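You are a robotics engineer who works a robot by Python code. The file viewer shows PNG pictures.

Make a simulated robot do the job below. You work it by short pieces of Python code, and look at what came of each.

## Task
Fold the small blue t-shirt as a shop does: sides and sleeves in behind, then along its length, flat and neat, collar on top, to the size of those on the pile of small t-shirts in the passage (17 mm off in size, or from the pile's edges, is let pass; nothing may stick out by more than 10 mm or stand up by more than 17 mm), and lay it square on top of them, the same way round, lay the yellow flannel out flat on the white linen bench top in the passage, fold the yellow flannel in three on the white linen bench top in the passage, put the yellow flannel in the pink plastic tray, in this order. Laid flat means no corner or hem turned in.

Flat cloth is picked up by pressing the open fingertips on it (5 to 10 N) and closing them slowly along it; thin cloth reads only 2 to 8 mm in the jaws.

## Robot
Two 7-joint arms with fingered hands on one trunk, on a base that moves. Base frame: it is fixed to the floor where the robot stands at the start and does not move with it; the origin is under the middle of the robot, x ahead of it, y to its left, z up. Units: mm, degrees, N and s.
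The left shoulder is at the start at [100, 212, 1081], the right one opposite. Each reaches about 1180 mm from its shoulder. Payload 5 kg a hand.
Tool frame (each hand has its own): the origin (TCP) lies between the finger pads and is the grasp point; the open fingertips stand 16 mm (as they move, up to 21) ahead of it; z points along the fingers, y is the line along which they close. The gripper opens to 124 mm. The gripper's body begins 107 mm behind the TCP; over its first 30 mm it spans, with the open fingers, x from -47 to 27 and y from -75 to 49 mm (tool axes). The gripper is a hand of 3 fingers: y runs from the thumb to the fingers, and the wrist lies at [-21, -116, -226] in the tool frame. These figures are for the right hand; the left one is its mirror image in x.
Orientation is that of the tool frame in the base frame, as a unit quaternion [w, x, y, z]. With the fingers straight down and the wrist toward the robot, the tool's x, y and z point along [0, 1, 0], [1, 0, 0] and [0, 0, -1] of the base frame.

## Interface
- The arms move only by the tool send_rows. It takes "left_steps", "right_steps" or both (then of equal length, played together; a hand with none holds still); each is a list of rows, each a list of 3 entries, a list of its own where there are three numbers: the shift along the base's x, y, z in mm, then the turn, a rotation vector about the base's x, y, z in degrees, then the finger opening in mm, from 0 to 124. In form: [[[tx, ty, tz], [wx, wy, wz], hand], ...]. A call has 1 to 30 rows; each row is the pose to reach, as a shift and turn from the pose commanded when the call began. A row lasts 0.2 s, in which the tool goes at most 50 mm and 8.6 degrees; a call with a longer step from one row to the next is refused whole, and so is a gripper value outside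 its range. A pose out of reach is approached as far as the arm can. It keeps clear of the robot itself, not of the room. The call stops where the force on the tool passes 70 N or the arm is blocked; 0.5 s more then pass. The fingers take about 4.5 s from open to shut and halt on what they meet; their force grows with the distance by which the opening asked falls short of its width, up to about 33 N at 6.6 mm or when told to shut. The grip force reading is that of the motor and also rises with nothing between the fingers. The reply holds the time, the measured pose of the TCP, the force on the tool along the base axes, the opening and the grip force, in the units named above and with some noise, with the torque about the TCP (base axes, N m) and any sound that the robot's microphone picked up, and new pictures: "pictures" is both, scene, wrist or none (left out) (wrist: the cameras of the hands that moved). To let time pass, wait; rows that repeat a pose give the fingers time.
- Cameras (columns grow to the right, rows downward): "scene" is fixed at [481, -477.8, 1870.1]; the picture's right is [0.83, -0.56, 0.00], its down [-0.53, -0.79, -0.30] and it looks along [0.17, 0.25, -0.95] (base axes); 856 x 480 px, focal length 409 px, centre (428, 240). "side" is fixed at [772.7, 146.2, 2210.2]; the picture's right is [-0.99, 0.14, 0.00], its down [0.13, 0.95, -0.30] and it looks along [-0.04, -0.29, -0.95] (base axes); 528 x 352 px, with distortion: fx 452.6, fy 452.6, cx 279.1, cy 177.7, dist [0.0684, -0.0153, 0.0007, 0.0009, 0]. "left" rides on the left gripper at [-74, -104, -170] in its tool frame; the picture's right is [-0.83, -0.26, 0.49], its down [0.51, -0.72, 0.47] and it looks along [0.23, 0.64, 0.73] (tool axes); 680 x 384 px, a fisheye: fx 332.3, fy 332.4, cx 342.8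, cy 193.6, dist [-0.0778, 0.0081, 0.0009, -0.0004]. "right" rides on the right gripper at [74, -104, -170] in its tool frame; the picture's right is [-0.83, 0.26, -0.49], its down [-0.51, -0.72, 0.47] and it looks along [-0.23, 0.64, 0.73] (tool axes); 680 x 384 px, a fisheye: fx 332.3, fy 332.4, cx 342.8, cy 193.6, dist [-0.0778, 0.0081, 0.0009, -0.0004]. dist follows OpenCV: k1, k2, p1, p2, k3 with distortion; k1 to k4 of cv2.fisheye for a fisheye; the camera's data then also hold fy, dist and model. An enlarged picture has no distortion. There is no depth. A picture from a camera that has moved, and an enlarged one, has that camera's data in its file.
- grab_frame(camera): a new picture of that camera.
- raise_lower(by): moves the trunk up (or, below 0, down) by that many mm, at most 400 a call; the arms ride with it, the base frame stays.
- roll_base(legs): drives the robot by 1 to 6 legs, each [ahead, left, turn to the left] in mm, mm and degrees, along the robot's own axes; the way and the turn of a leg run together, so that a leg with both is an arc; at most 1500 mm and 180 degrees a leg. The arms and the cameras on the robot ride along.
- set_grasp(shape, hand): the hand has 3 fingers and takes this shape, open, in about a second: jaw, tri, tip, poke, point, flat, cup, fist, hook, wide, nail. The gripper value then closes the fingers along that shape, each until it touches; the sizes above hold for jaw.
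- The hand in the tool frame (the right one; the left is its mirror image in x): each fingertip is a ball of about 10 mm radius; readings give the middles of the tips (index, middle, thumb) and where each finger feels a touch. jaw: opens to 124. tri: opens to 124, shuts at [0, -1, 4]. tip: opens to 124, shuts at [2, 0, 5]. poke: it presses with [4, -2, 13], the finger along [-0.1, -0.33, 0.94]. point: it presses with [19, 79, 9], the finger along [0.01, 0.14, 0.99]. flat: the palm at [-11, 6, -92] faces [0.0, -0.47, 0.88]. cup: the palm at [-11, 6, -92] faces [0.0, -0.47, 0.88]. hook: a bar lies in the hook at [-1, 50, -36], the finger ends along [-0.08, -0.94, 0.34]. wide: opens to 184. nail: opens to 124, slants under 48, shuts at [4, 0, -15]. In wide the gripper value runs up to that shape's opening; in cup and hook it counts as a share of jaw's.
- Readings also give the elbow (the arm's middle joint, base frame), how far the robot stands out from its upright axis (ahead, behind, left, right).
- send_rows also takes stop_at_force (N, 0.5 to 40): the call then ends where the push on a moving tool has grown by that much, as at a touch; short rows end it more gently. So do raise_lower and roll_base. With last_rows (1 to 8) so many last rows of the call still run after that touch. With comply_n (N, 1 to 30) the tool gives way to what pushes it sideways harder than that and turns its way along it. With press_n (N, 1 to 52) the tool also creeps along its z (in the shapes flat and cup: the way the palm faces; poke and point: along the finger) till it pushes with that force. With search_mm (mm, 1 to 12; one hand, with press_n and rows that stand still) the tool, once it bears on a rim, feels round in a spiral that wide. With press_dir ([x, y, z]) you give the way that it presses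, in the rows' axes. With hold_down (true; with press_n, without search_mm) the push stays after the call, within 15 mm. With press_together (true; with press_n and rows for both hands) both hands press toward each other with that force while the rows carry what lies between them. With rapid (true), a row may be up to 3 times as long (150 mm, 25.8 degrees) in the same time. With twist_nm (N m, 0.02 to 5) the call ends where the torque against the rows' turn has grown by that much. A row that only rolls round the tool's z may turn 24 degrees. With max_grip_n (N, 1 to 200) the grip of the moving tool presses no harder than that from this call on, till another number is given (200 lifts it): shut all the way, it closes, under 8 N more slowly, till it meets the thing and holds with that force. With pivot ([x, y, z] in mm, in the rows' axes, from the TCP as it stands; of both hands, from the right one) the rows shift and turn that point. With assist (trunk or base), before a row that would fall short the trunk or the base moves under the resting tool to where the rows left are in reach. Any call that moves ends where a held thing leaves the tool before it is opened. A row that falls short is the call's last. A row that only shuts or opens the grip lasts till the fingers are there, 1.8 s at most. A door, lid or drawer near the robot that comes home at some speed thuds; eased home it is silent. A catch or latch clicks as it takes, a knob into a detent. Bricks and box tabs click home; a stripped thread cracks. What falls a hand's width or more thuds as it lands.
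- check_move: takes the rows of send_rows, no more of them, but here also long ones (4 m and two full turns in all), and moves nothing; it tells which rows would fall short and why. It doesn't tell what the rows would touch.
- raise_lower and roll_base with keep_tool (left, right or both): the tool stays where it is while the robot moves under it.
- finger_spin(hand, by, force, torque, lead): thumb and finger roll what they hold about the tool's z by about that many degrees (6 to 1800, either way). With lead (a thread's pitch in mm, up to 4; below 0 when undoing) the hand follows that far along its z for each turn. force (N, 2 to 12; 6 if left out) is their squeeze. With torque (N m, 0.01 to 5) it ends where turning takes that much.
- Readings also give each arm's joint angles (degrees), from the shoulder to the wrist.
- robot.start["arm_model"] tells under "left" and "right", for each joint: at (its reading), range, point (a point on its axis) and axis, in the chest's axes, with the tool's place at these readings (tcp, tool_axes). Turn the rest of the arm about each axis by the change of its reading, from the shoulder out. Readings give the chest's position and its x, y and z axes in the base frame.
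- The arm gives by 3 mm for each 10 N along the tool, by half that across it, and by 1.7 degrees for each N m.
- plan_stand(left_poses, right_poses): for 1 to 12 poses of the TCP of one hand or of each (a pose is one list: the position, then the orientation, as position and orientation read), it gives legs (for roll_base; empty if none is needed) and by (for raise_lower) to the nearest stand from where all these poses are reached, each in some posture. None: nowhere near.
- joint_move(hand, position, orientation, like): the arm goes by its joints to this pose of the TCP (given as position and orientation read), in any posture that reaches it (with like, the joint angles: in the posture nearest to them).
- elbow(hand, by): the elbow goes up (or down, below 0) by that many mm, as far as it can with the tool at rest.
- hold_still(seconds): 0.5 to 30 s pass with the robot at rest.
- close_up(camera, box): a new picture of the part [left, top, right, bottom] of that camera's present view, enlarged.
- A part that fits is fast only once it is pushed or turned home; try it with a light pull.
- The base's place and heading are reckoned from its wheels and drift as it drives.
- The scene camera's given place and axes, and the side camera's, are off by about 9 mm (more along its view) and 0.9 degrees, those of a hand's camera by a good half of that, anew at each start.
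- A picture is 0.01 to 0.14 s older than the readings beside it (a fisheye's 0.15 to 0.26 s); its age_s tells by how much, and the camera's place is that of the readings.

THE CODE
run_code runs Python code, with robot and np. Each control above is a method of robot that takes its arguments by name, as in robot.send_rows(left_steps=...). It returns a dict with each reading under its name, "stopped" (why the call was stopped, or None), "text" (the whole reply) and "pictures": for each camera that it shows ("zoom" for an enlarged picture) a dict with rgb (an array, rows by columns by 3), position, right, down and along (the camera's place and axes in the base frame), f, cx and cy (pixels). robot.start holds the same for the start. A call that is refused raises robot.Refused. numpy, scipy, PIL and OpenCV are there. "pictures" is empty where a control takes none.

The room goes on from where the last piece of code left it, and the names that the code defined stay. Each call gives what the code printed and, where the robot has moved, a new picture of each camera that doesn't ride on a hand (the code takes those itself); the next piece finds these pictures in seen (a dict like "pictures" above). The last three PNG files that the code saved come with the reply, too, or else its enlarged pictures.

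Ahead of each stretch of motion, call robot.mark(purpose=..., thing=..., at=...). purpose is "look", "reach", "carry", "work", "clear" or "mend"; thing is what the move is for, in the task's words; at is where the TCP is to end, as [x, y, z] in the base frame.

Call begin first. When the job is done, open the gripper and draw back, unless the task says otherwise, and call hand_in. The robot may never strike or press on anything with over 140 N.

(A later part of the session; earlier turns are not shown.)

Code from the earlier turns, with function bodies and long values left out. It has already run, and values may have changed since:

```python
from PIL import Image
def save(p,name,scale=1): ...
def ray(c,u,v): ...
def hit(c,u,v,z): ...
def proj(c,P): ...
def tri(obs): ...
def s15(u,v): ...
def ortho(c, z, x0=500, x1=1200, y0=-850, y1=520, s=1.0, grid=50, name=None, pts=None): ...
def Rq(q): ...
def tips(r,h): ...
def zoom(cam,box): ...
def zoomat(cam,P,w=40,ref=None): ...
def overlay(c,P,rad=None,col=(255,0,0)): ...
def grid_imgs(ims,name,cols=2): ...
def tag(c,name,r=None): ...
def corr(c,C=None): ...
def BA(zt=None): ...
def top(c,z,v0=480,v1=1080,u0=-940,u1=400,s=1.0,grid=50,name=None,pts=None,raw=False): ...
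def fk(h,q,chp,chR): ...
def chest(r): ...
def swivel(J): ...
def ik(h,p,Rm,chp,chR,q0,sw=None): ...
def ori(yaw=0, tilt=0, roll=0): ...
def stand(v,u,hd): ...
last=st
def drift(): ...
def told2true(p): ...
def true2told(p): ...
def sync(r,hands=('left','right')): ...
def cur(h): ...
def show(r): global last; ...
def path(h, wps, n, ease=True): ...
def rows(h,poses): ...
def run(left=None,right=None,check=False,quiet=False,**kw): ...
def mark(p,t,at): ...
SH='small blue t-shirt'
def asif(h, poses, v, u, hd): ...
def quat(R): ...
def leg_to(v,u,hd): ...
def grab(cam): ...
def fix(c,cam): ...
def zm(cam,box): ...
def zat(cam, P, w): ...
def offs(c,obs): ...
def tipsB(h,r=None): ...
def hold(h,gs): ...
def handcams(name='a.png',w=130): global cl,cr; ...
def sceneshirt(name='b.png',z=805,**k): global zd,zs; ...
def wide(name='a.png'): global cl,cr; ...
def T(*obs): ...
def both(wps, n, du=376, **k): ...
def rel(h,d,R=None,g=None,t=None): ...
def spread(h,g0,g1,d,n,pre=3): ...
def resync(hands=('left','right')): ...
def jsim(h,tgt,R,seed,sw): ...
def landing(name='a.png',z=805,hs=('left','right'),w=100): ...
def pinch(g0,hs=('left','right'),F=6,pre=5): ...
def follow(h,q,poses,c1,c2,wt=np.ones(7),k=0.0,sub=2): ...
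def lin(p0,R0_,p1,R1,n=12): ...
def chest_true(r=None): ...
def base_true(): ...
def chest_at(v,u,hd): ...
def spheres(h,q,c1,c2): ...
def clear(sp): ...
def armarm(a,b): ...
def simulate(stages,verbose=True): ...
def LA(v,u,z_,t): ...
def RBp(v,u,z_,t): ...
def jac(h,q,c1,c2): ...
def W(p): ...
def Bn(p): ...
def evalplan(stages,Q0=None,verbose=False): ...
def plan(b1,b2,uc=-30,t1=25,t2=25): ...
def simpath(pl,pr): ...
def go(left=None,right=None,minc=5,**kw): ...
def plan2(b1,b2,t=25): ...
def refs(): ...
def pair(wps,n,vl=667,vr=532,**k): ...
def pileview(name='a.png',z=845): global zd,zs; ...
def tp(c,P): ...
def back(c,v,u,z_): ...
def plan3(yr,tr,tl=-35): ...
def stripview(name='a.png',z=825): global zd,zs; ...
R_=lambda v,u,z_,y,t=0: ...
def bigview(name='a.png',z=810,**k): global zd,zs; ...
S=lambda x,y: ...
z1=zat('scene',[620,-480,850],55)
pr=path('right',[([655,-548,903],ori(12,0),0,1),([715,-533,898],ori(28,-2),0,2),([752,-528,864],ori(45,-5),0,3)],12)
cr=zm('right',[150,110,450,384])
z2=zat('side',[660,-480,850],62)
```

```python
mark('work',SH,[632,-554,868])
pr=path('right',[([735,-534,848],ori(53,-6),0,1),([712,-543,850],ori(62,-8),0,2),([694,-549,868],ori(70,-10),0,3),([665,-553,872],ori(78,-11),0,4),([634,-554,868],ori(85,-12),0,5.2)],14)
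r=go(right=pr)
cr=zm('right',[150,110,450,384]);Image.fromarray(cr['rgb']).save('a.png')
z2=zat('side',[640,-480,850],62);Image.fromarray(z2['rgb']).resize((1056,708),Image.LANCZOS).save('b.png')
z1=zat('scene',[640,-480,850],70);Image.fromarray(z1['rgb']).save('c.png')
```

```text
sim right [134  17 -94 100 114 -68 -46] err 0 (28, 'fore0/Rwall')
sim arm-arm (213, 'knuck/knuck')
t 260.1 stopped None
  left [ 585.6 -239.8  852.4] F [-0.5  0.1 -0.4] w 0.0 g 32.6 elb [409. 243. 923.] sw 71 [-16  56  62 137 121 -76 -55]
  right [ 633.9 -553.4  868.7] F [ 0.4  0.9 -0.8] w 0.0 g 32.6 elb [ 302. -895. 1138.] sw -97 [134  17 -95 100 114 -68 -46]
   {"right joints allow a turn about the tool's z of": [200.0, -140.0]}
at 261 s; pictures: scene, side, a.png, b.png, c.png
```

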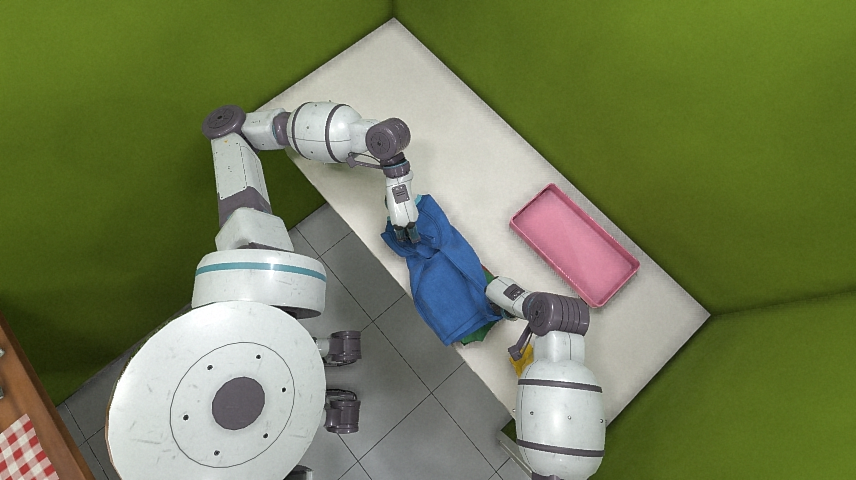

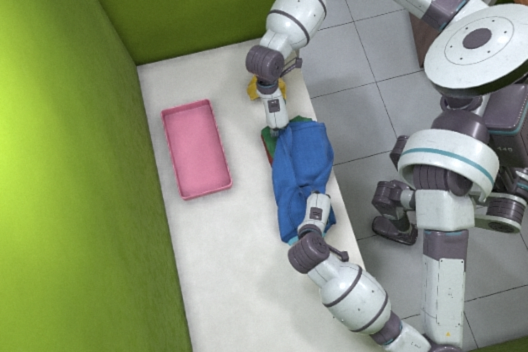

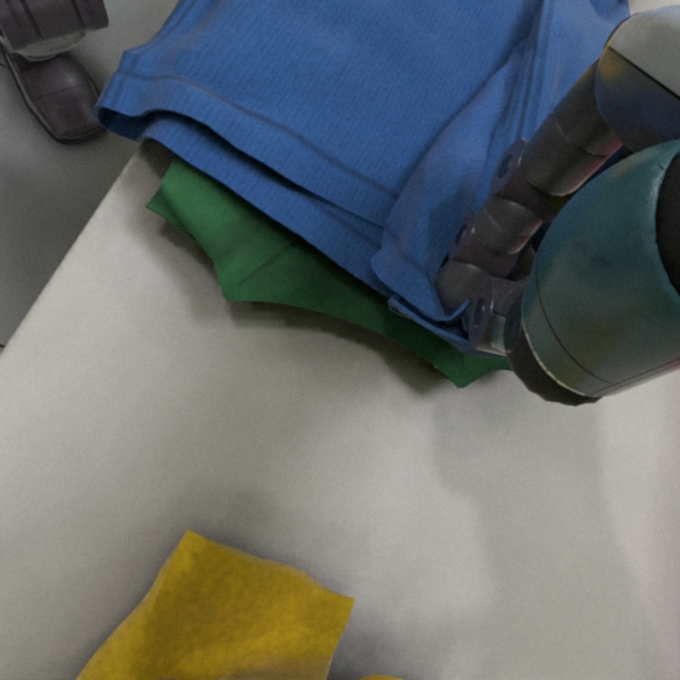

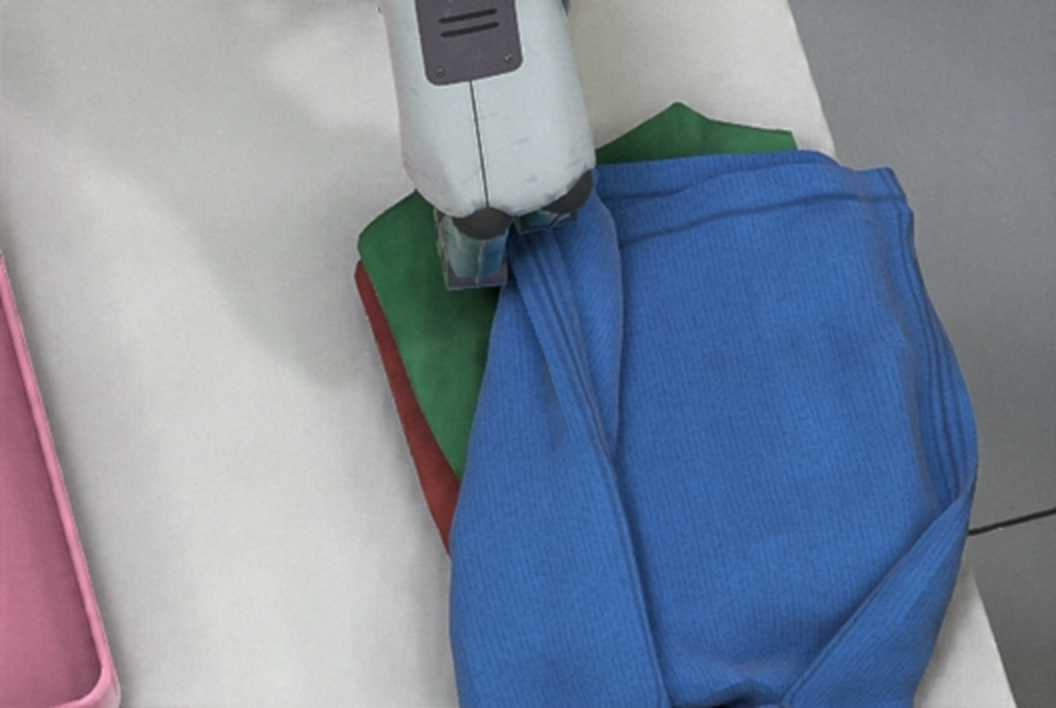

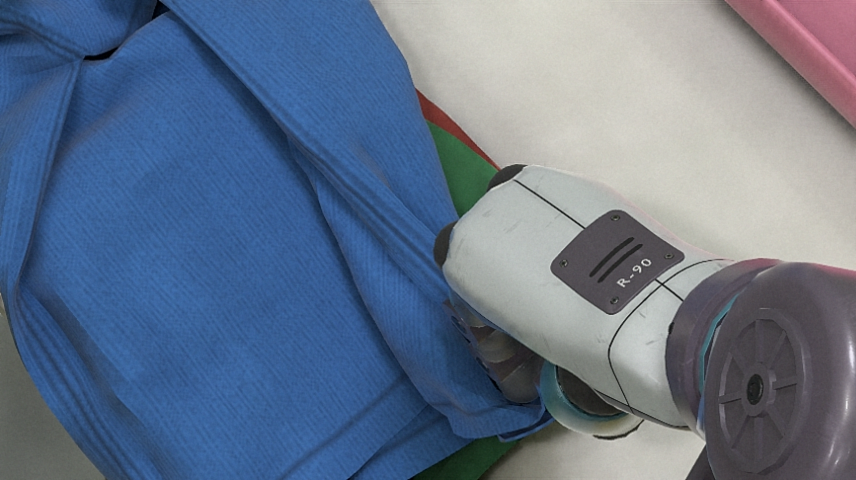

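```python
for yf,tf in((150,-12),(165,-12),(165,-20),(180,-15)):
    pr=path('right',[([660,-552,900],ori(105,tf),0,1),([682,-550,916],ori(yf-20,tf),0,2.3),([680,-552,912],ori(yf,tf),0,3.2),([652,-554,888],ori(yf,tf),0,4),([630,-555,866],ori(yf,tf),0,4.8)],24)
    print(yf,tf);simpath(None,pr)
```

```text
150 -12
left [-17  56  62 137 121 -76 -55] err 0 (53, 'elbow/Lwall') elb [409. 242. 923.]
right [ 130    8  -90   92  118  -97 -105] err 0 (30, 'fore0/Rwall') elb [ 355. -850. 1109.]
arm-arm (213, 'knuck/knuck')
165 -12
left [-17  56  62 137 121 -76 -55] err 0 (53, 'elbow/Lwall') elb [409. 242. 923.]
right [ 130    7  -90   92  116 -102 -117] err 0 (30, 'fore0/Rwall') elb [ 364. -841. 1110.]
arm-arm (213, 'knuck/knuck')
165 -20
left [-17  56  62 137 121 -76 -55] err 0 (53, 'elbow/Lwall') elb [409. 242. 923.]
right [ 132    9  -92   98  111  -95 -115] err 0 (32, 'fore0/Rwall') elb [ 350. -853. 1129.]
arm-arm (203, 'knuck/knuck')
180 -15
left [-17  56  62 137 121 -76 -55] err 0 (53, 'elbow/Lwall') elb [409. 242. 923.]
right [ 131    7  -91   95  111 -103 -130] err 0 (30, 'fore0/Rwall') elb [ 364. -840. 1118.]
arm-arm (210, 'knuck/knuck')
at 261 s; pictures: none, as the robot has not moved
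```

```python
mark('mend',SH,[684,-550,914])
pr=path('right',[([660,-552,900],ori(105,-13),0,1),([684,-549,916],ori(148,-15),0,2.3),([684,-550,914],ori(170,-15),0,3.0)],14)
r=go(right=pr)
cr=zm('right',[150,110,450,384]);Image.fromarray(cr['rgb']).save('a.png')
z2=zat('side',[640,-480,860],62);Image.fromarray(z2['rgb']).resize((1056,708),Image.LANCZOS).save('b.png')
z1=zat('scene',[640,-490,870],70);Image.fromarray(z1['rgb']).save('c.png')
```

```text
sim right [ 134    2  -89   83  115 -105 -125] err 0 (30, 'fore0/Rwall')
sim arm-arm (213, 'knuck/knuck')
Traceback (most recent call last):
  File "code128", line 3, in <module>
    r=go(right=pr)
  File "code63", line 12, in go
    r=run(left=left,right=right,**kw);resync([h for h,p in(('left',left),('right',right)) if p is not None]);return r
  File "code14", line 44, in run
    r=robot.send_rows(**a,**kw)
Refused: row 7 steps farther than a row can; nothing moved
at 261 s; pictures: scene, side
```

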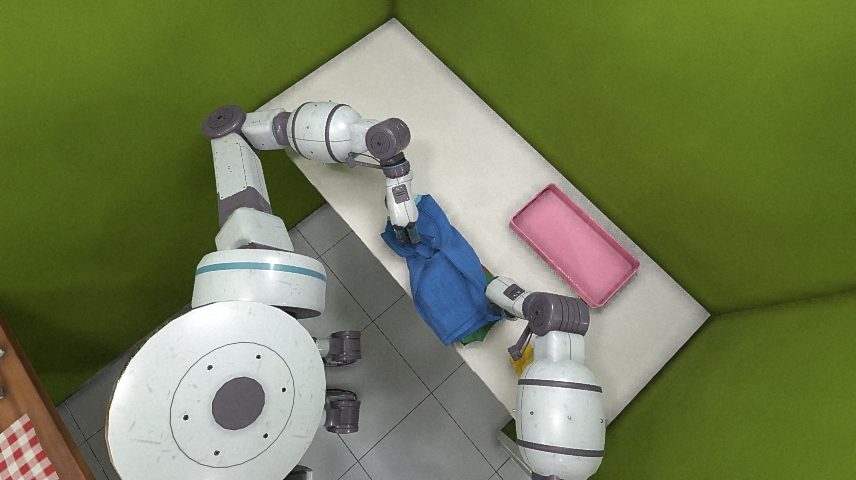

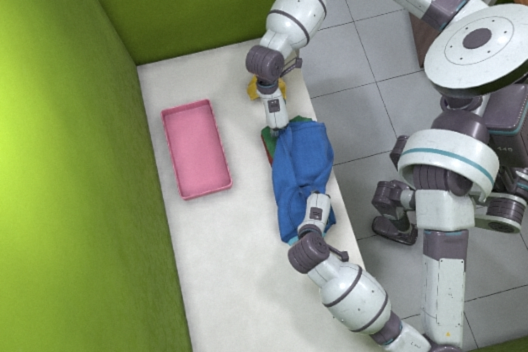

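```python
pr=path('right',[([660,-552,900],ori(108,-13),0,1),([684,-549,916],ori(146,-15),0,2.3),([684,-550,914],ori(170,-15),0,3.1)],16)
r=go(right=pr)
cr=zm('right',[150,110,450,384]);Image.fromarray(cr['rgb']).save('a.png')
z2=zat('side',[640,-480,860],62);Image.fromarray(z2['rgb']).resize((1056,708),Image.LANCZOS).save('b.png')
z1=zat('scene',[640,-490,870],70);Image.fromarray(z1['rgb']).save('c.png')
```

```text
sim right [ 134    2  -89   83  115 -105 -125] err 0 (30, 'fore0/Rwall')
sim arm-arm (212, 'knuck/knuck')
t 268.1 stopped None
  left [ 585.2 -239.6  852.4] F [-0.5 -0.1  0.3] w 0.0 g 32.5 elb [408. 244. 927.] sw 71 [-17  56  61 137 120 -76 -55]
  right [ 683.4 -549.5  913.3] F [-0.1  0.9 -1. ] w 0.0 g 32.8 elb [ 384. -806. 1162.] sw -98 [ 136    2  -92   84  117 -102 -126]
   {"right joints allow a turn about the tool's z of": [120.0, -60.0]}
at 268 s; pictures: scene, side, a.png, b.png, c.png
```

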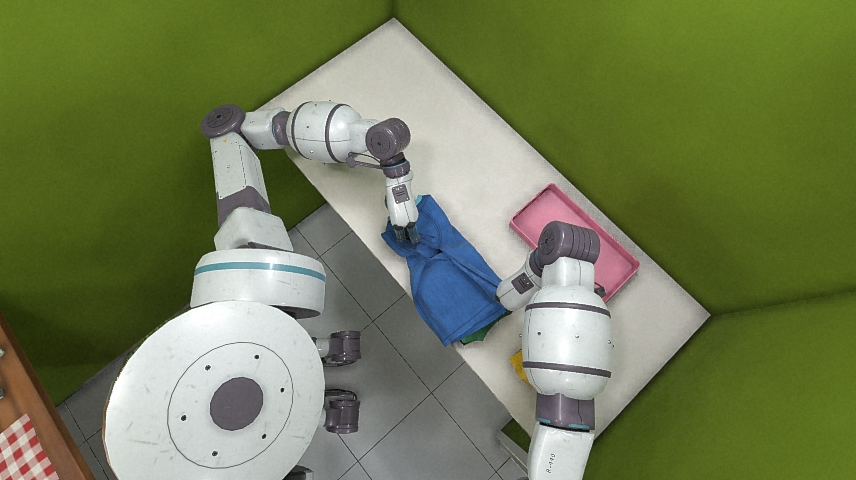

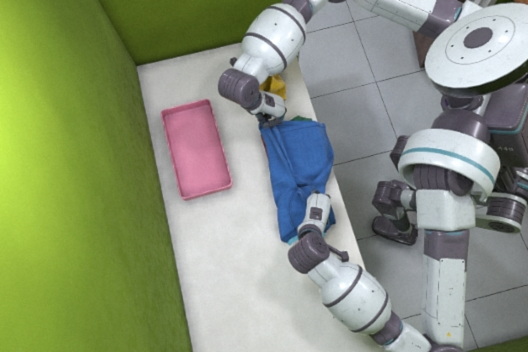

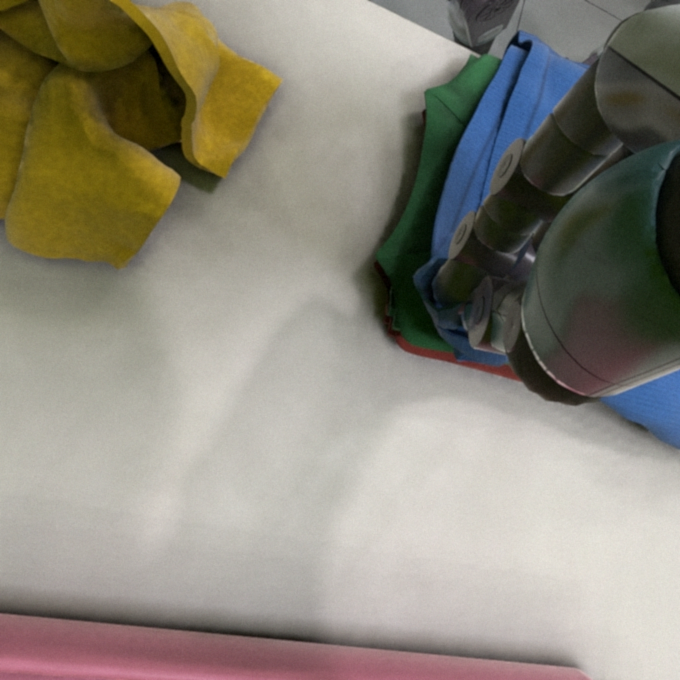

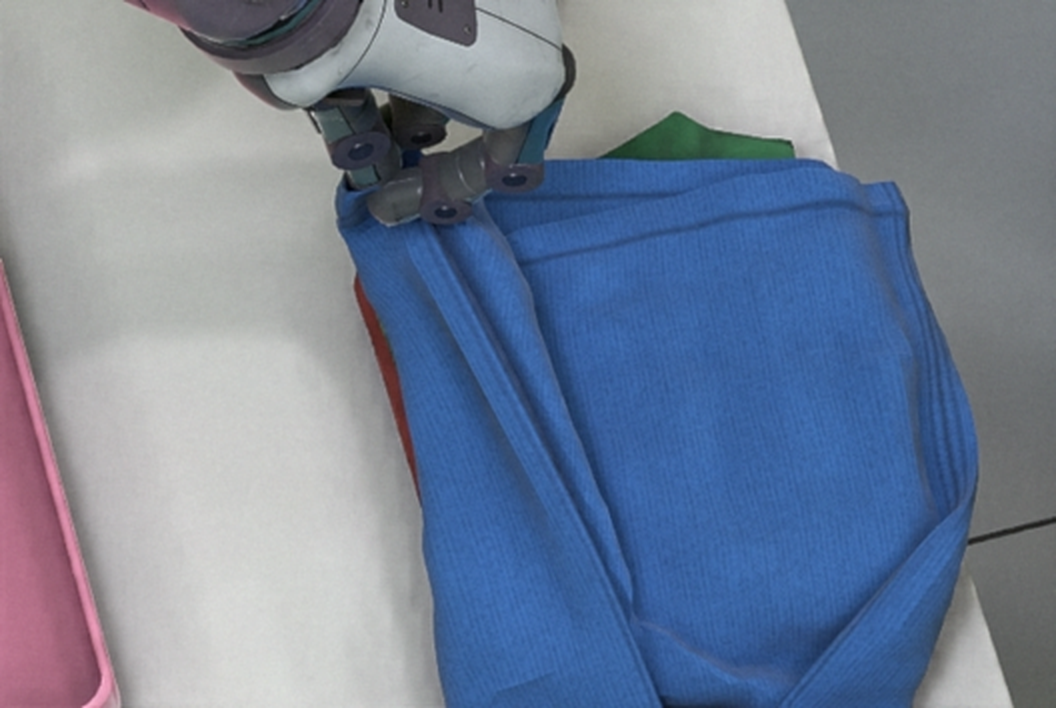

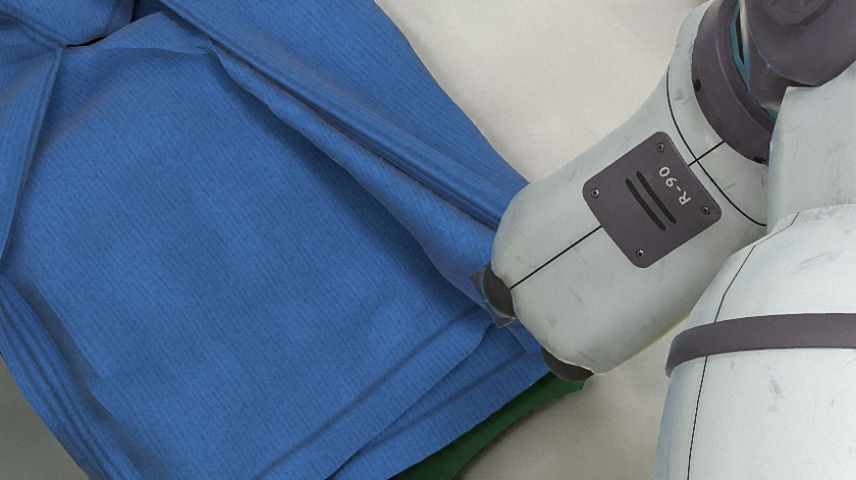

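```python
mark('work',SH,[642,-553,868])
pr=path('right',[([668,-551,892],ori(170,-15),0,1),([642,-553,868],ori(170,-15),0,2)],7)
r=go(right=pr)
cr=zm('right',[230,130,450,350]);Image.fromarray(cr['rgb']).save('a.png')
z2=zat('side',[640,-480,860],62);Image.fromarray(z2['rgb']).resize((1056,708),Image.LANCZOS).save('b.png')
z1=zat('scene',[640,-490,870],70);Image.fromarray(z1['rgb']).save('c.png')
```

```text
sim right [ 133    6  -94   92  115  -98 -123] err 0 (44, 'elbow/Rwall')
sim arm-arm (227, 'knuck/knuck')
t 269.8 stopped None
  left [ 585.6 -239.9  852.4] F [-0.6  0.2  0.2] w 0.0 g 33.0 elb [409. 243. 927.] sw 71 [-17  57  62 137 121 -76 -55]
  right [ 642.8 -553.3  868.3] F [ 0.3  1.  -0.6] w 0.0 g 33.0 elb [ 366. -835. 1140.] sw -97 [ 134    6  -94   92  116  -98 -124]
   {"right joints allow a turn about the tool's z of": [270.0, -60.0]}
at 270 s; pictures: scene, side, a.png, b.png, c.png
```

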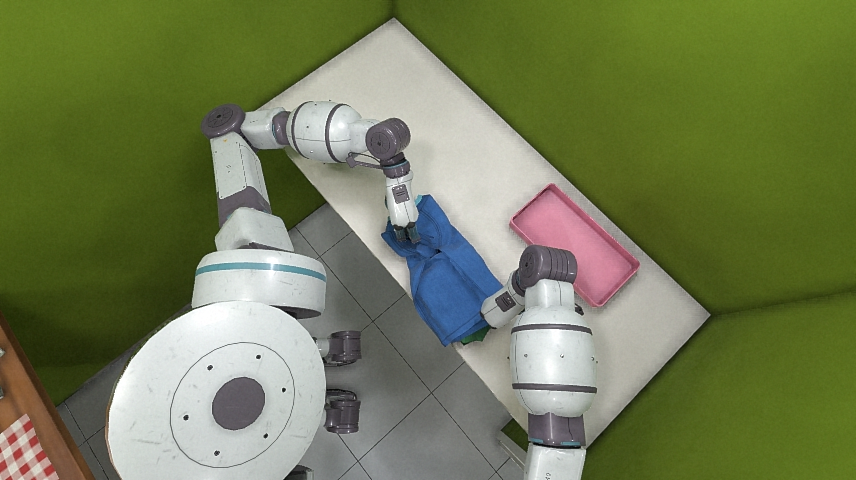

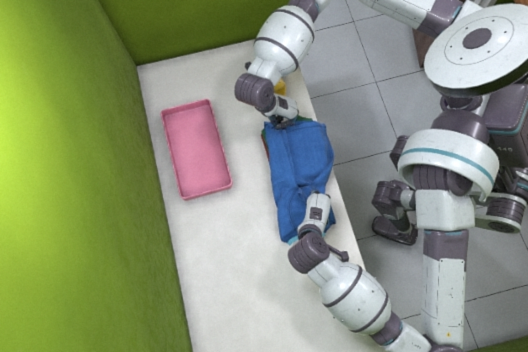

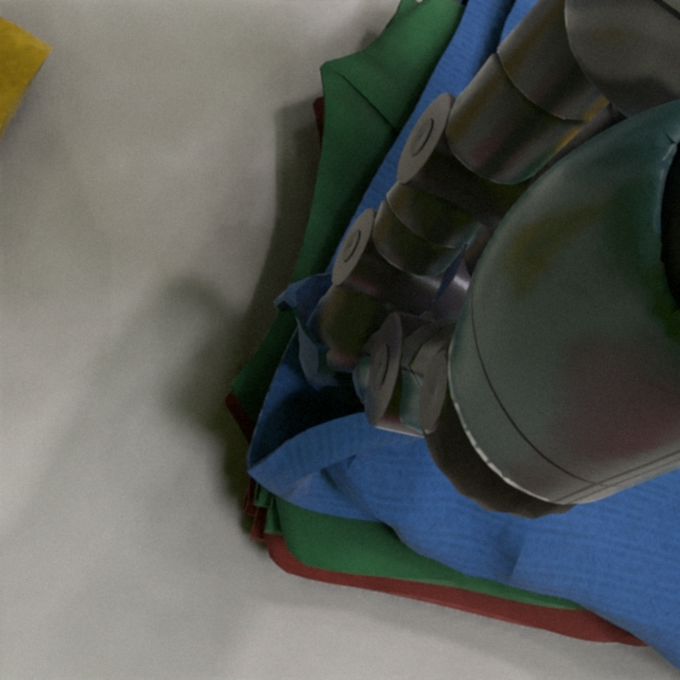

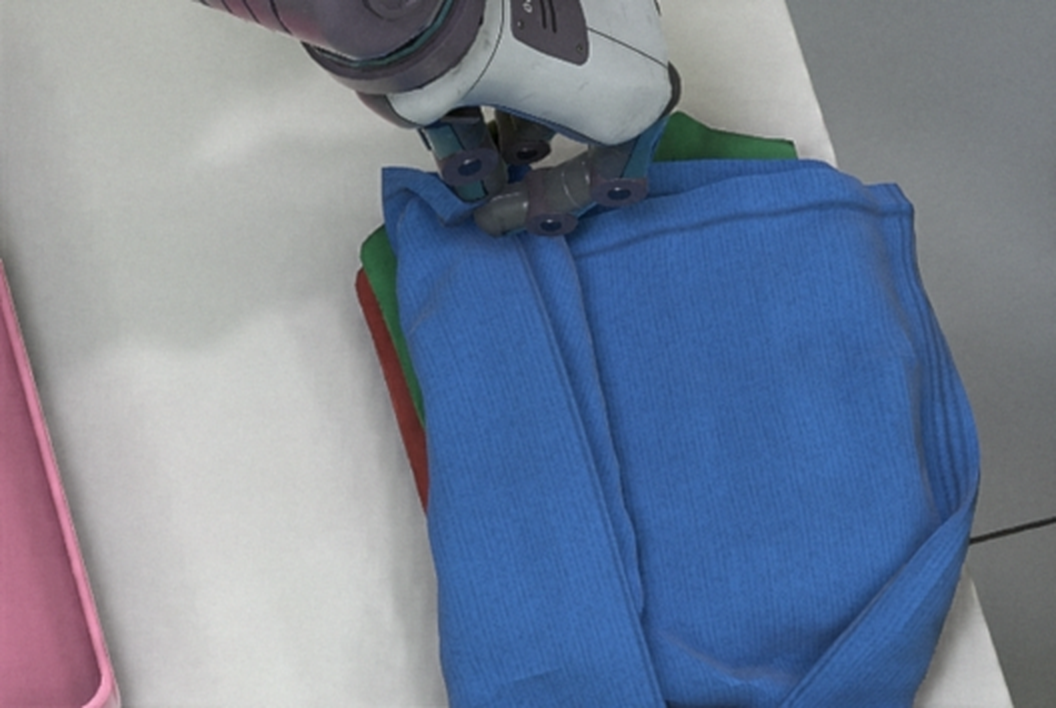

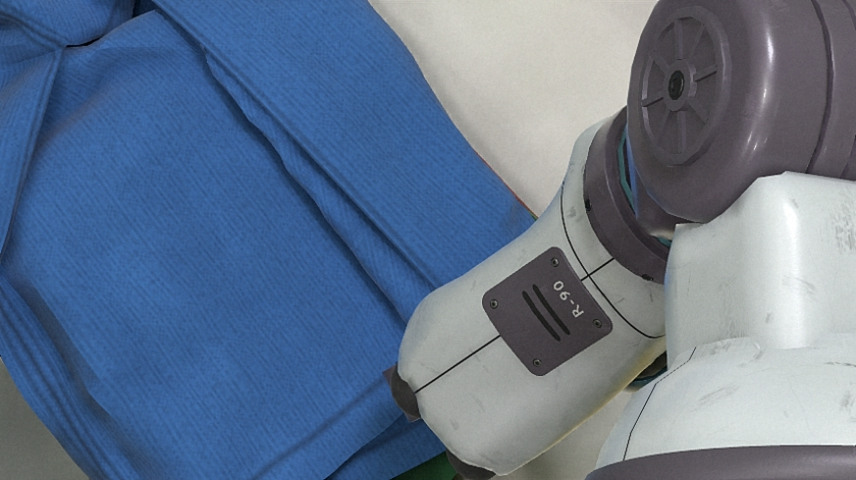

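```python
zd=zat('side',[600,-350,830],100);zs=zat('scene',[600,-350,830],125)
kk=dict(v0=440,v1=760,u0=-620,u1=-110,s=2,grid=20)
grid_imgs([top(zd,840,**kk),top(zs,840,**kk)],'a.png',1)
cl=zm('left',[210,110,470,370]);Image.fromarray(cl['rgb']).save('b.png');print(tipsB('left').round(),tipsB('right').round())
z1=zat('scene',[620,-270,830],60);Image.fromarray(z1['rgb']).save('c.png')
```

```text
[[ 573. -243.  850.]
 [ 596. -257.  849.]
 [ 590. -241.  852.]] [[ 635. -561.  863.]
 [ 637. -535.  860.]
 [ 642. -548.  869.]]
at 270 s; pictures: a.png, b.png, c.png
```

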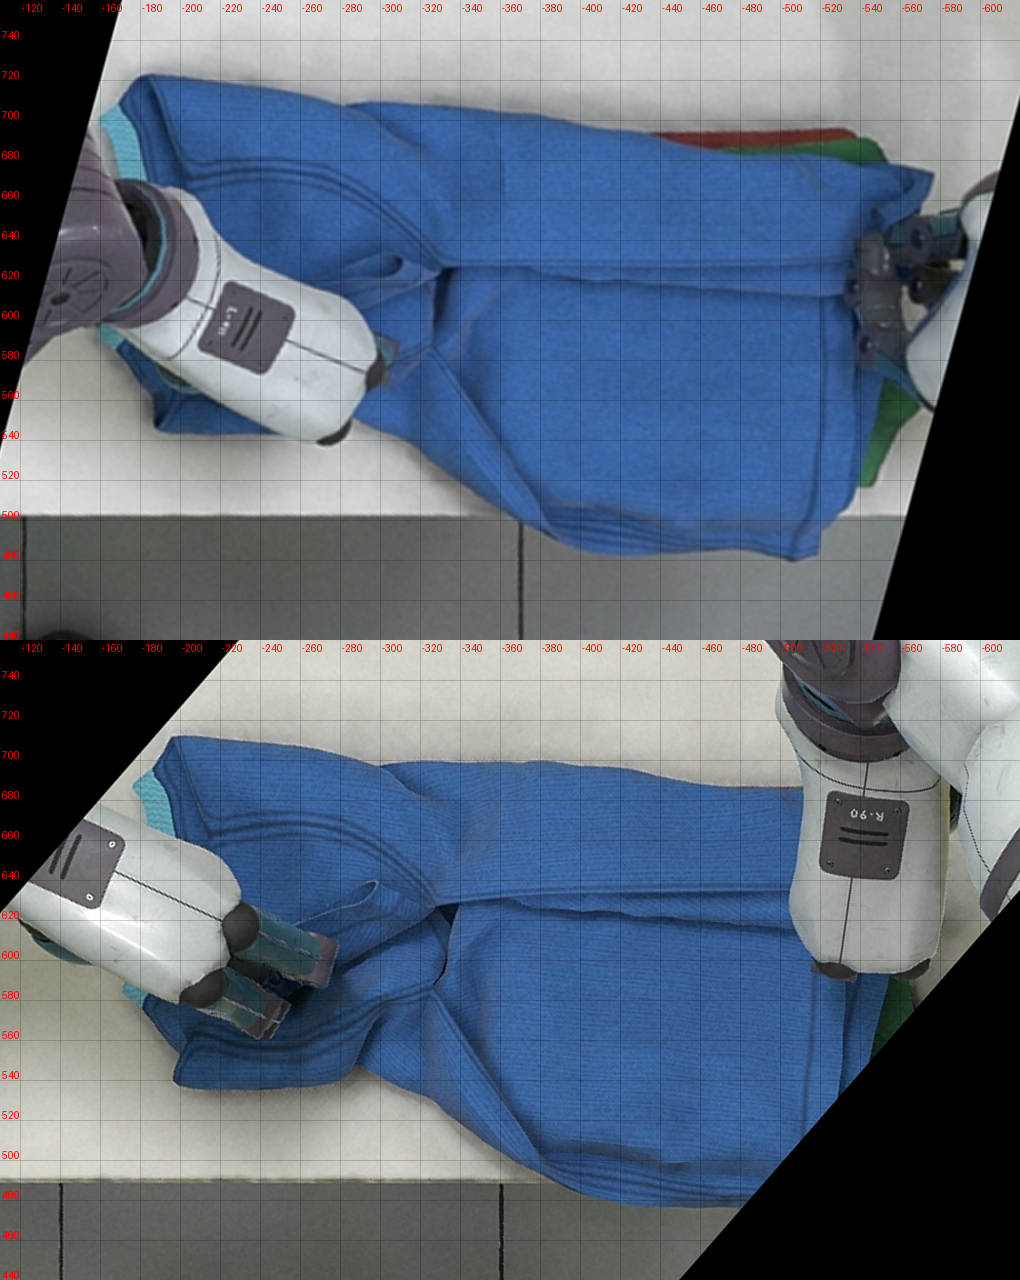

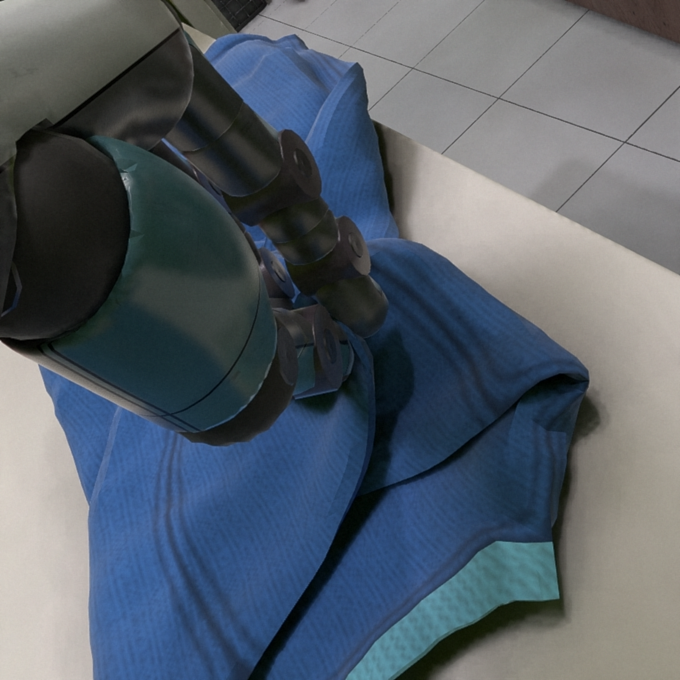

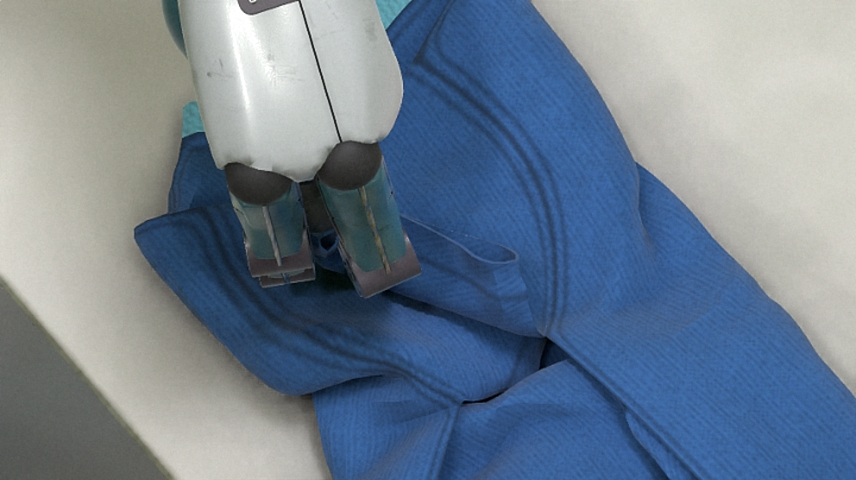

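```python
mark('clear',SH,[520,-525,905])
pr=path('right',[([642,-553,868],ori(170,-10),16,1),([640,-552,867],ori(171,-3),34,2),([615,-552,866],ori(172,0),38,3),([582,-552,867],ori(173,0),40,4),([555,-545,885],ori(174,-6),44,5),([520,-528,908],ori(175,-12),48,6.2)],20,ease=False)
pl=path('left',[([587,-240,852],ori(-113,14),16,1),([596,-241,852],ori(-112,14),36,2),([602,-268,852],ori(-110,14),42,3),([598,-310,856],ori(-110,14),44,4),([612,-338,880],ori(-108,12),44,5),([690,-320,930],ori(-100,8),44,6.2)],20,ease=False)
r=go(left=pl,right=pr)
zd=zat('side',[600,-350,830],100);zs=zat('scene',[600,-350,830],125)
grid_imgs([top(zd,840,**kk),top(zs,840,**kk)],'a.png',1)
cr=zm('right',[190,110,490,384]);Image.fromarray(cr['rgb']).save('b.png')
cl=zm('left',[190,30,560,384]);Image.fromarray(cl['rgb']).save('c.png')
```

```text
sim left [-12  77  62 129 115 -67 -33] err 0 (52, 'elbow/Lwall')
sim right [ 137   12  -91  111  122  -99 -115] err 0 (41, 'elbow/Rwall')
sim arm-arm (125, 'knuck/palm')
t 274.5 stopped None
  left [ 690.2 -319.5  930.5] F [-0.9 -0.2  0. ] w 43.3 g 0.0 elb [ 548.  201. 1014.] sw 75 [-10  76  61 129 115 -68 -33]
  right [ 519.3 -528.3  907.6] F [-0.   0.4 -0.8] w 47.9 g 0.0 elb [ 322. -868. 1181.] sw -100 [ 139   13  -93  111  123  -97 -117]
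   {"left joints allow a turn about the tool's z of": [160.0, -50.0], "right joints allow a turn about the tool's z of": [120.0, -70.0]}
at 275 s; pictures: scene, side, a.png, b.png, c.png
```

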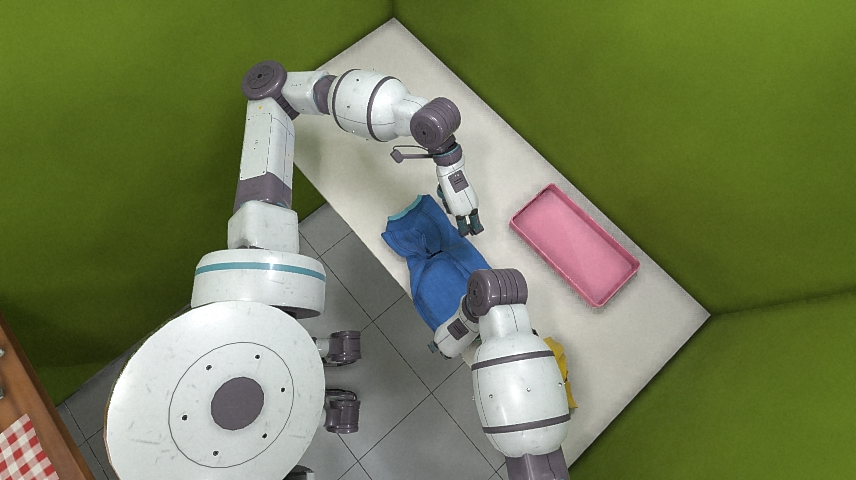

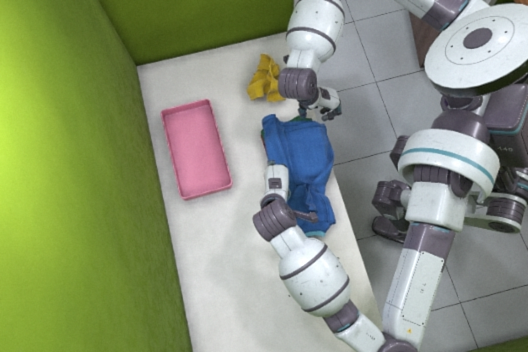

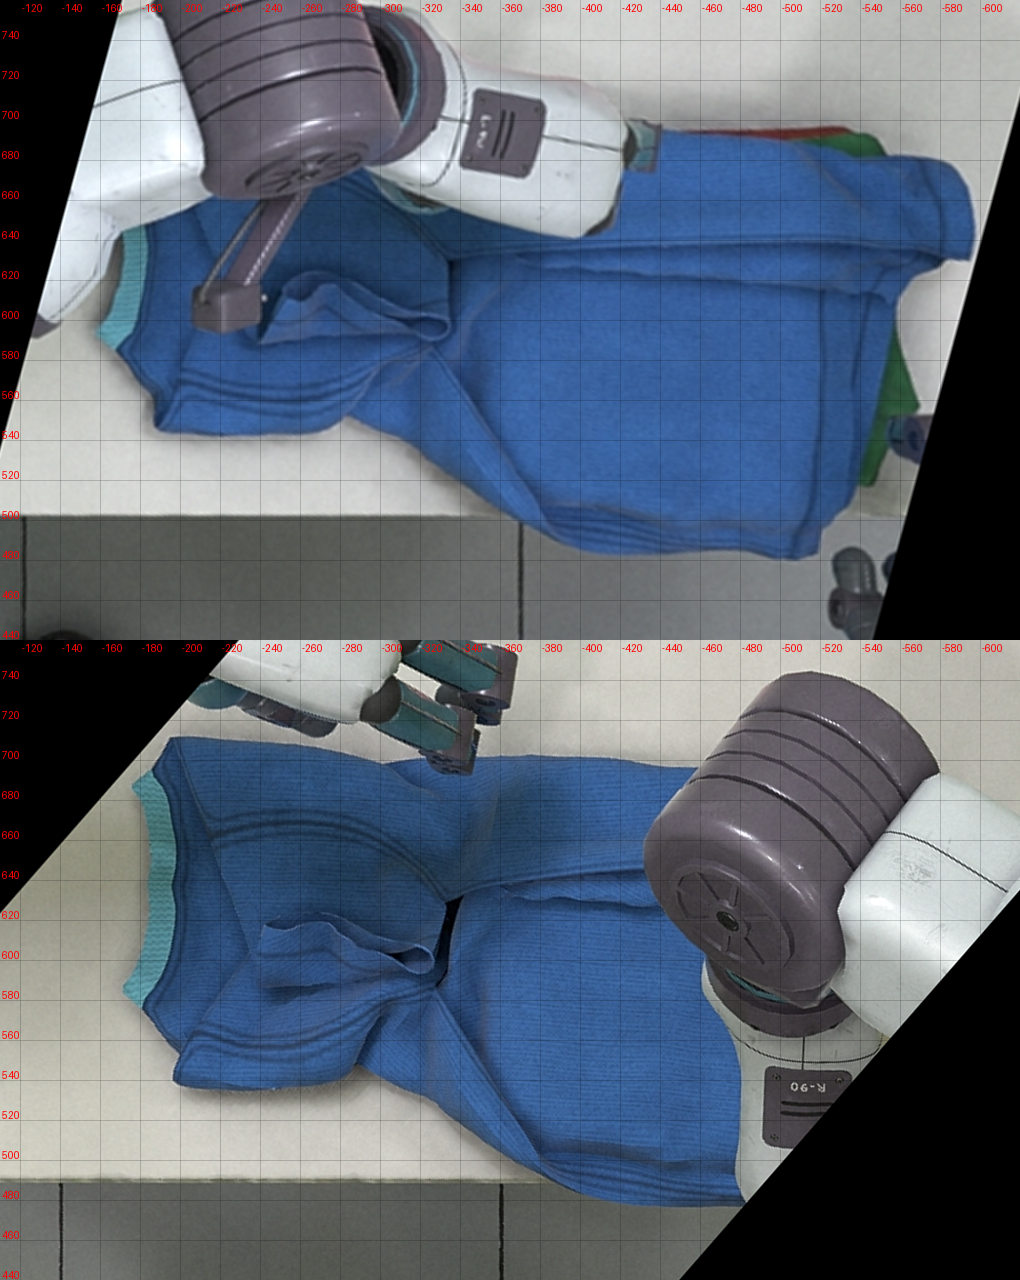

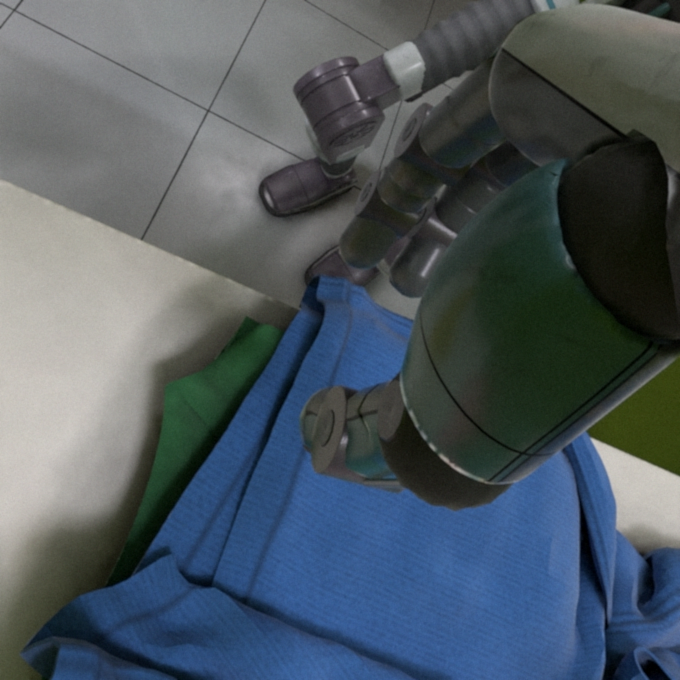

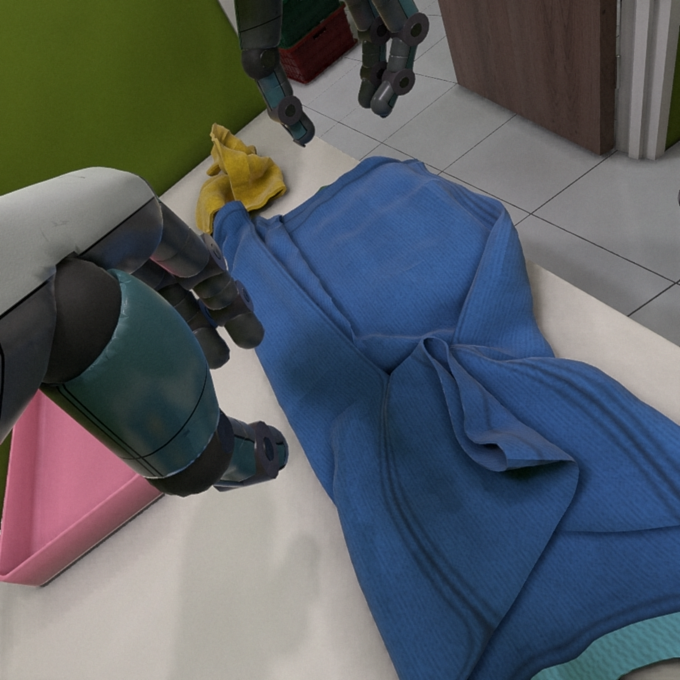

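```python
cr=zat('right',[495,-505,830],36);Image.fromarray(cr['rgb']).save('a.png')
z2=zat('side',[500,-480,830],44);Image.fromarray(z2['rgb']).resize((1056,708),Image.LANCZOS).save('b.png')
cl=zat('left',[495,-470,835],42);Image.fromarray(cl['rgb']).save('c.png')
```

```text
at 275 s; pictures: a.png, b.png, c.png
```

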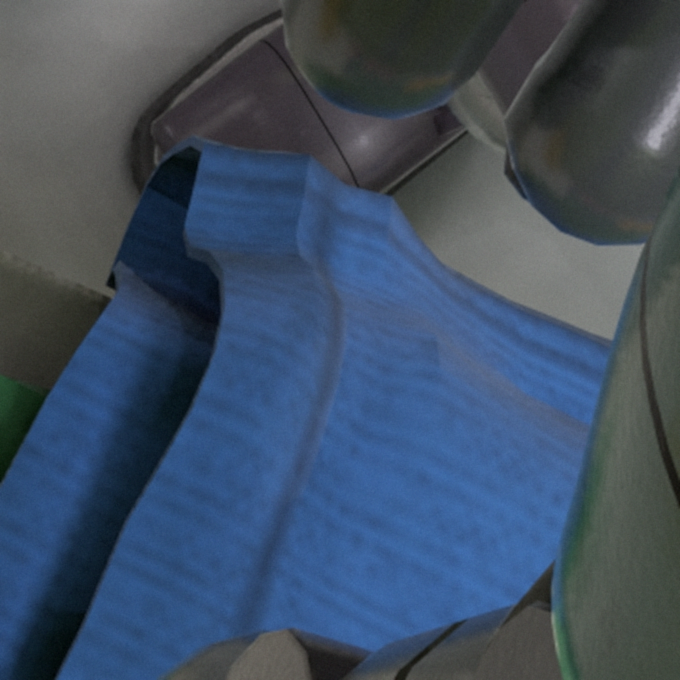

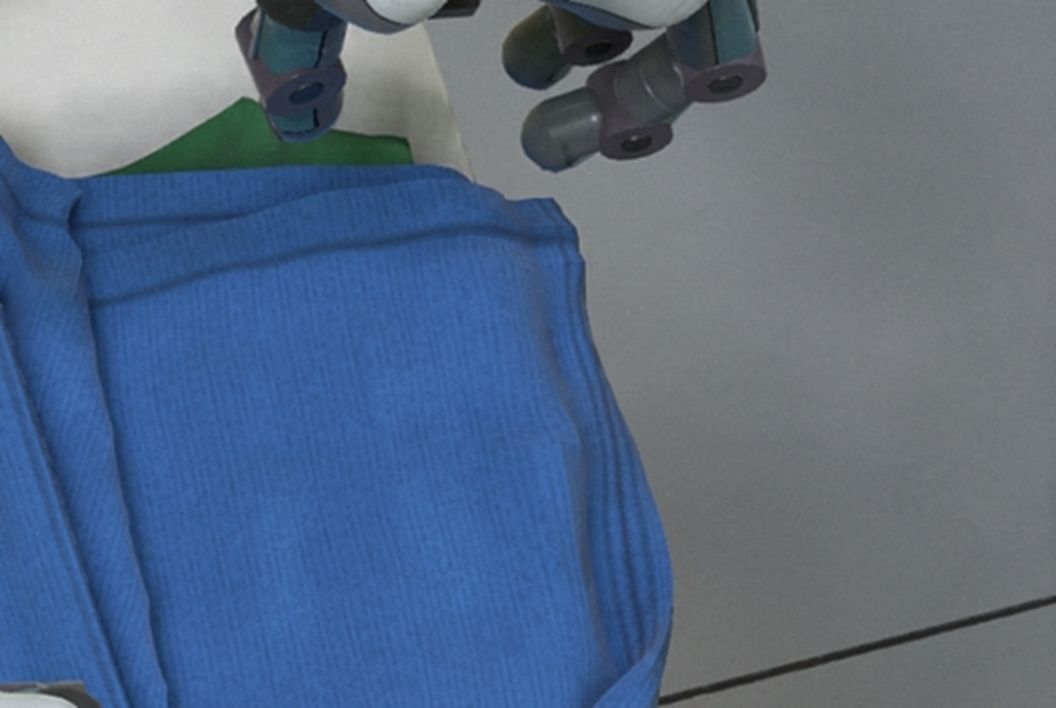

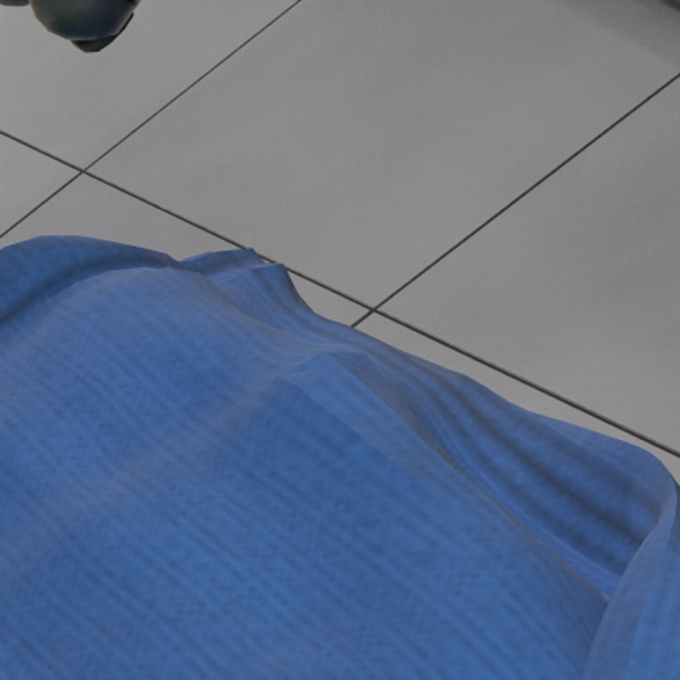

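```python
S=lambda x,y:(z2,x/2,y/2)
print('corner',T((cr,197,140),S(553,198)))
print('hemline seam',T((cr,308,155),S(578,238)),T((cr,308,155),S(578,238),(cl,252,248)))
print('next',T((cr,390,196),S(585,262)),T((cr,390,196),S(585,262),(cl,280,264)))
print('kink',T((cr,213,258),S(506,200)))
print('mark',T((cr,438,338),S(530,290)))
for P in ([478,-515,830],[478,-515,810],[478,-515,790]): print(P,proj(corr(cr),W(P)).round(),(proj(corr(z2),W(P))*2).round())
c3=zat('left',[605,-280,850],60);z1=zat('scene',[610,-270,840],50)
Image.fromarray(c3['rgb']).save('a.png');Image.fromarray(z1['rgb']).save('b.png')
```

```text
corner (array([ 478.2, -526. ,  820.9]), [0.3, 0.3])
hemline seam (array([ 474.7, -512.4,  821.6]), [0.7, 0.7]) (array([ 476.5, -513.1,  827.3]), [1.5, 2.9, 1.9])
next (array([ 476.5, -502.8,  826.6]), [0.3, 0.3]) (array([ 477.4, -503.2,  829. ]), [0.6, 1.3, 0.9])
kink (array([ 494.2, -523.7,  833.3]), [0.1, 0.1])
mark (array([ 494.2, -495.6,  835.3]), [1.6, 1.6])
[478, -515, 830] [[310. 163.]] [[569. 219.]]
[478, -515, 810] [[241. 195.]] [[562. 248.]]
[478, -515, 790] [[180. 224.]] [[555. 277.]]
at 275 s; pictures: a.png, b.png
```

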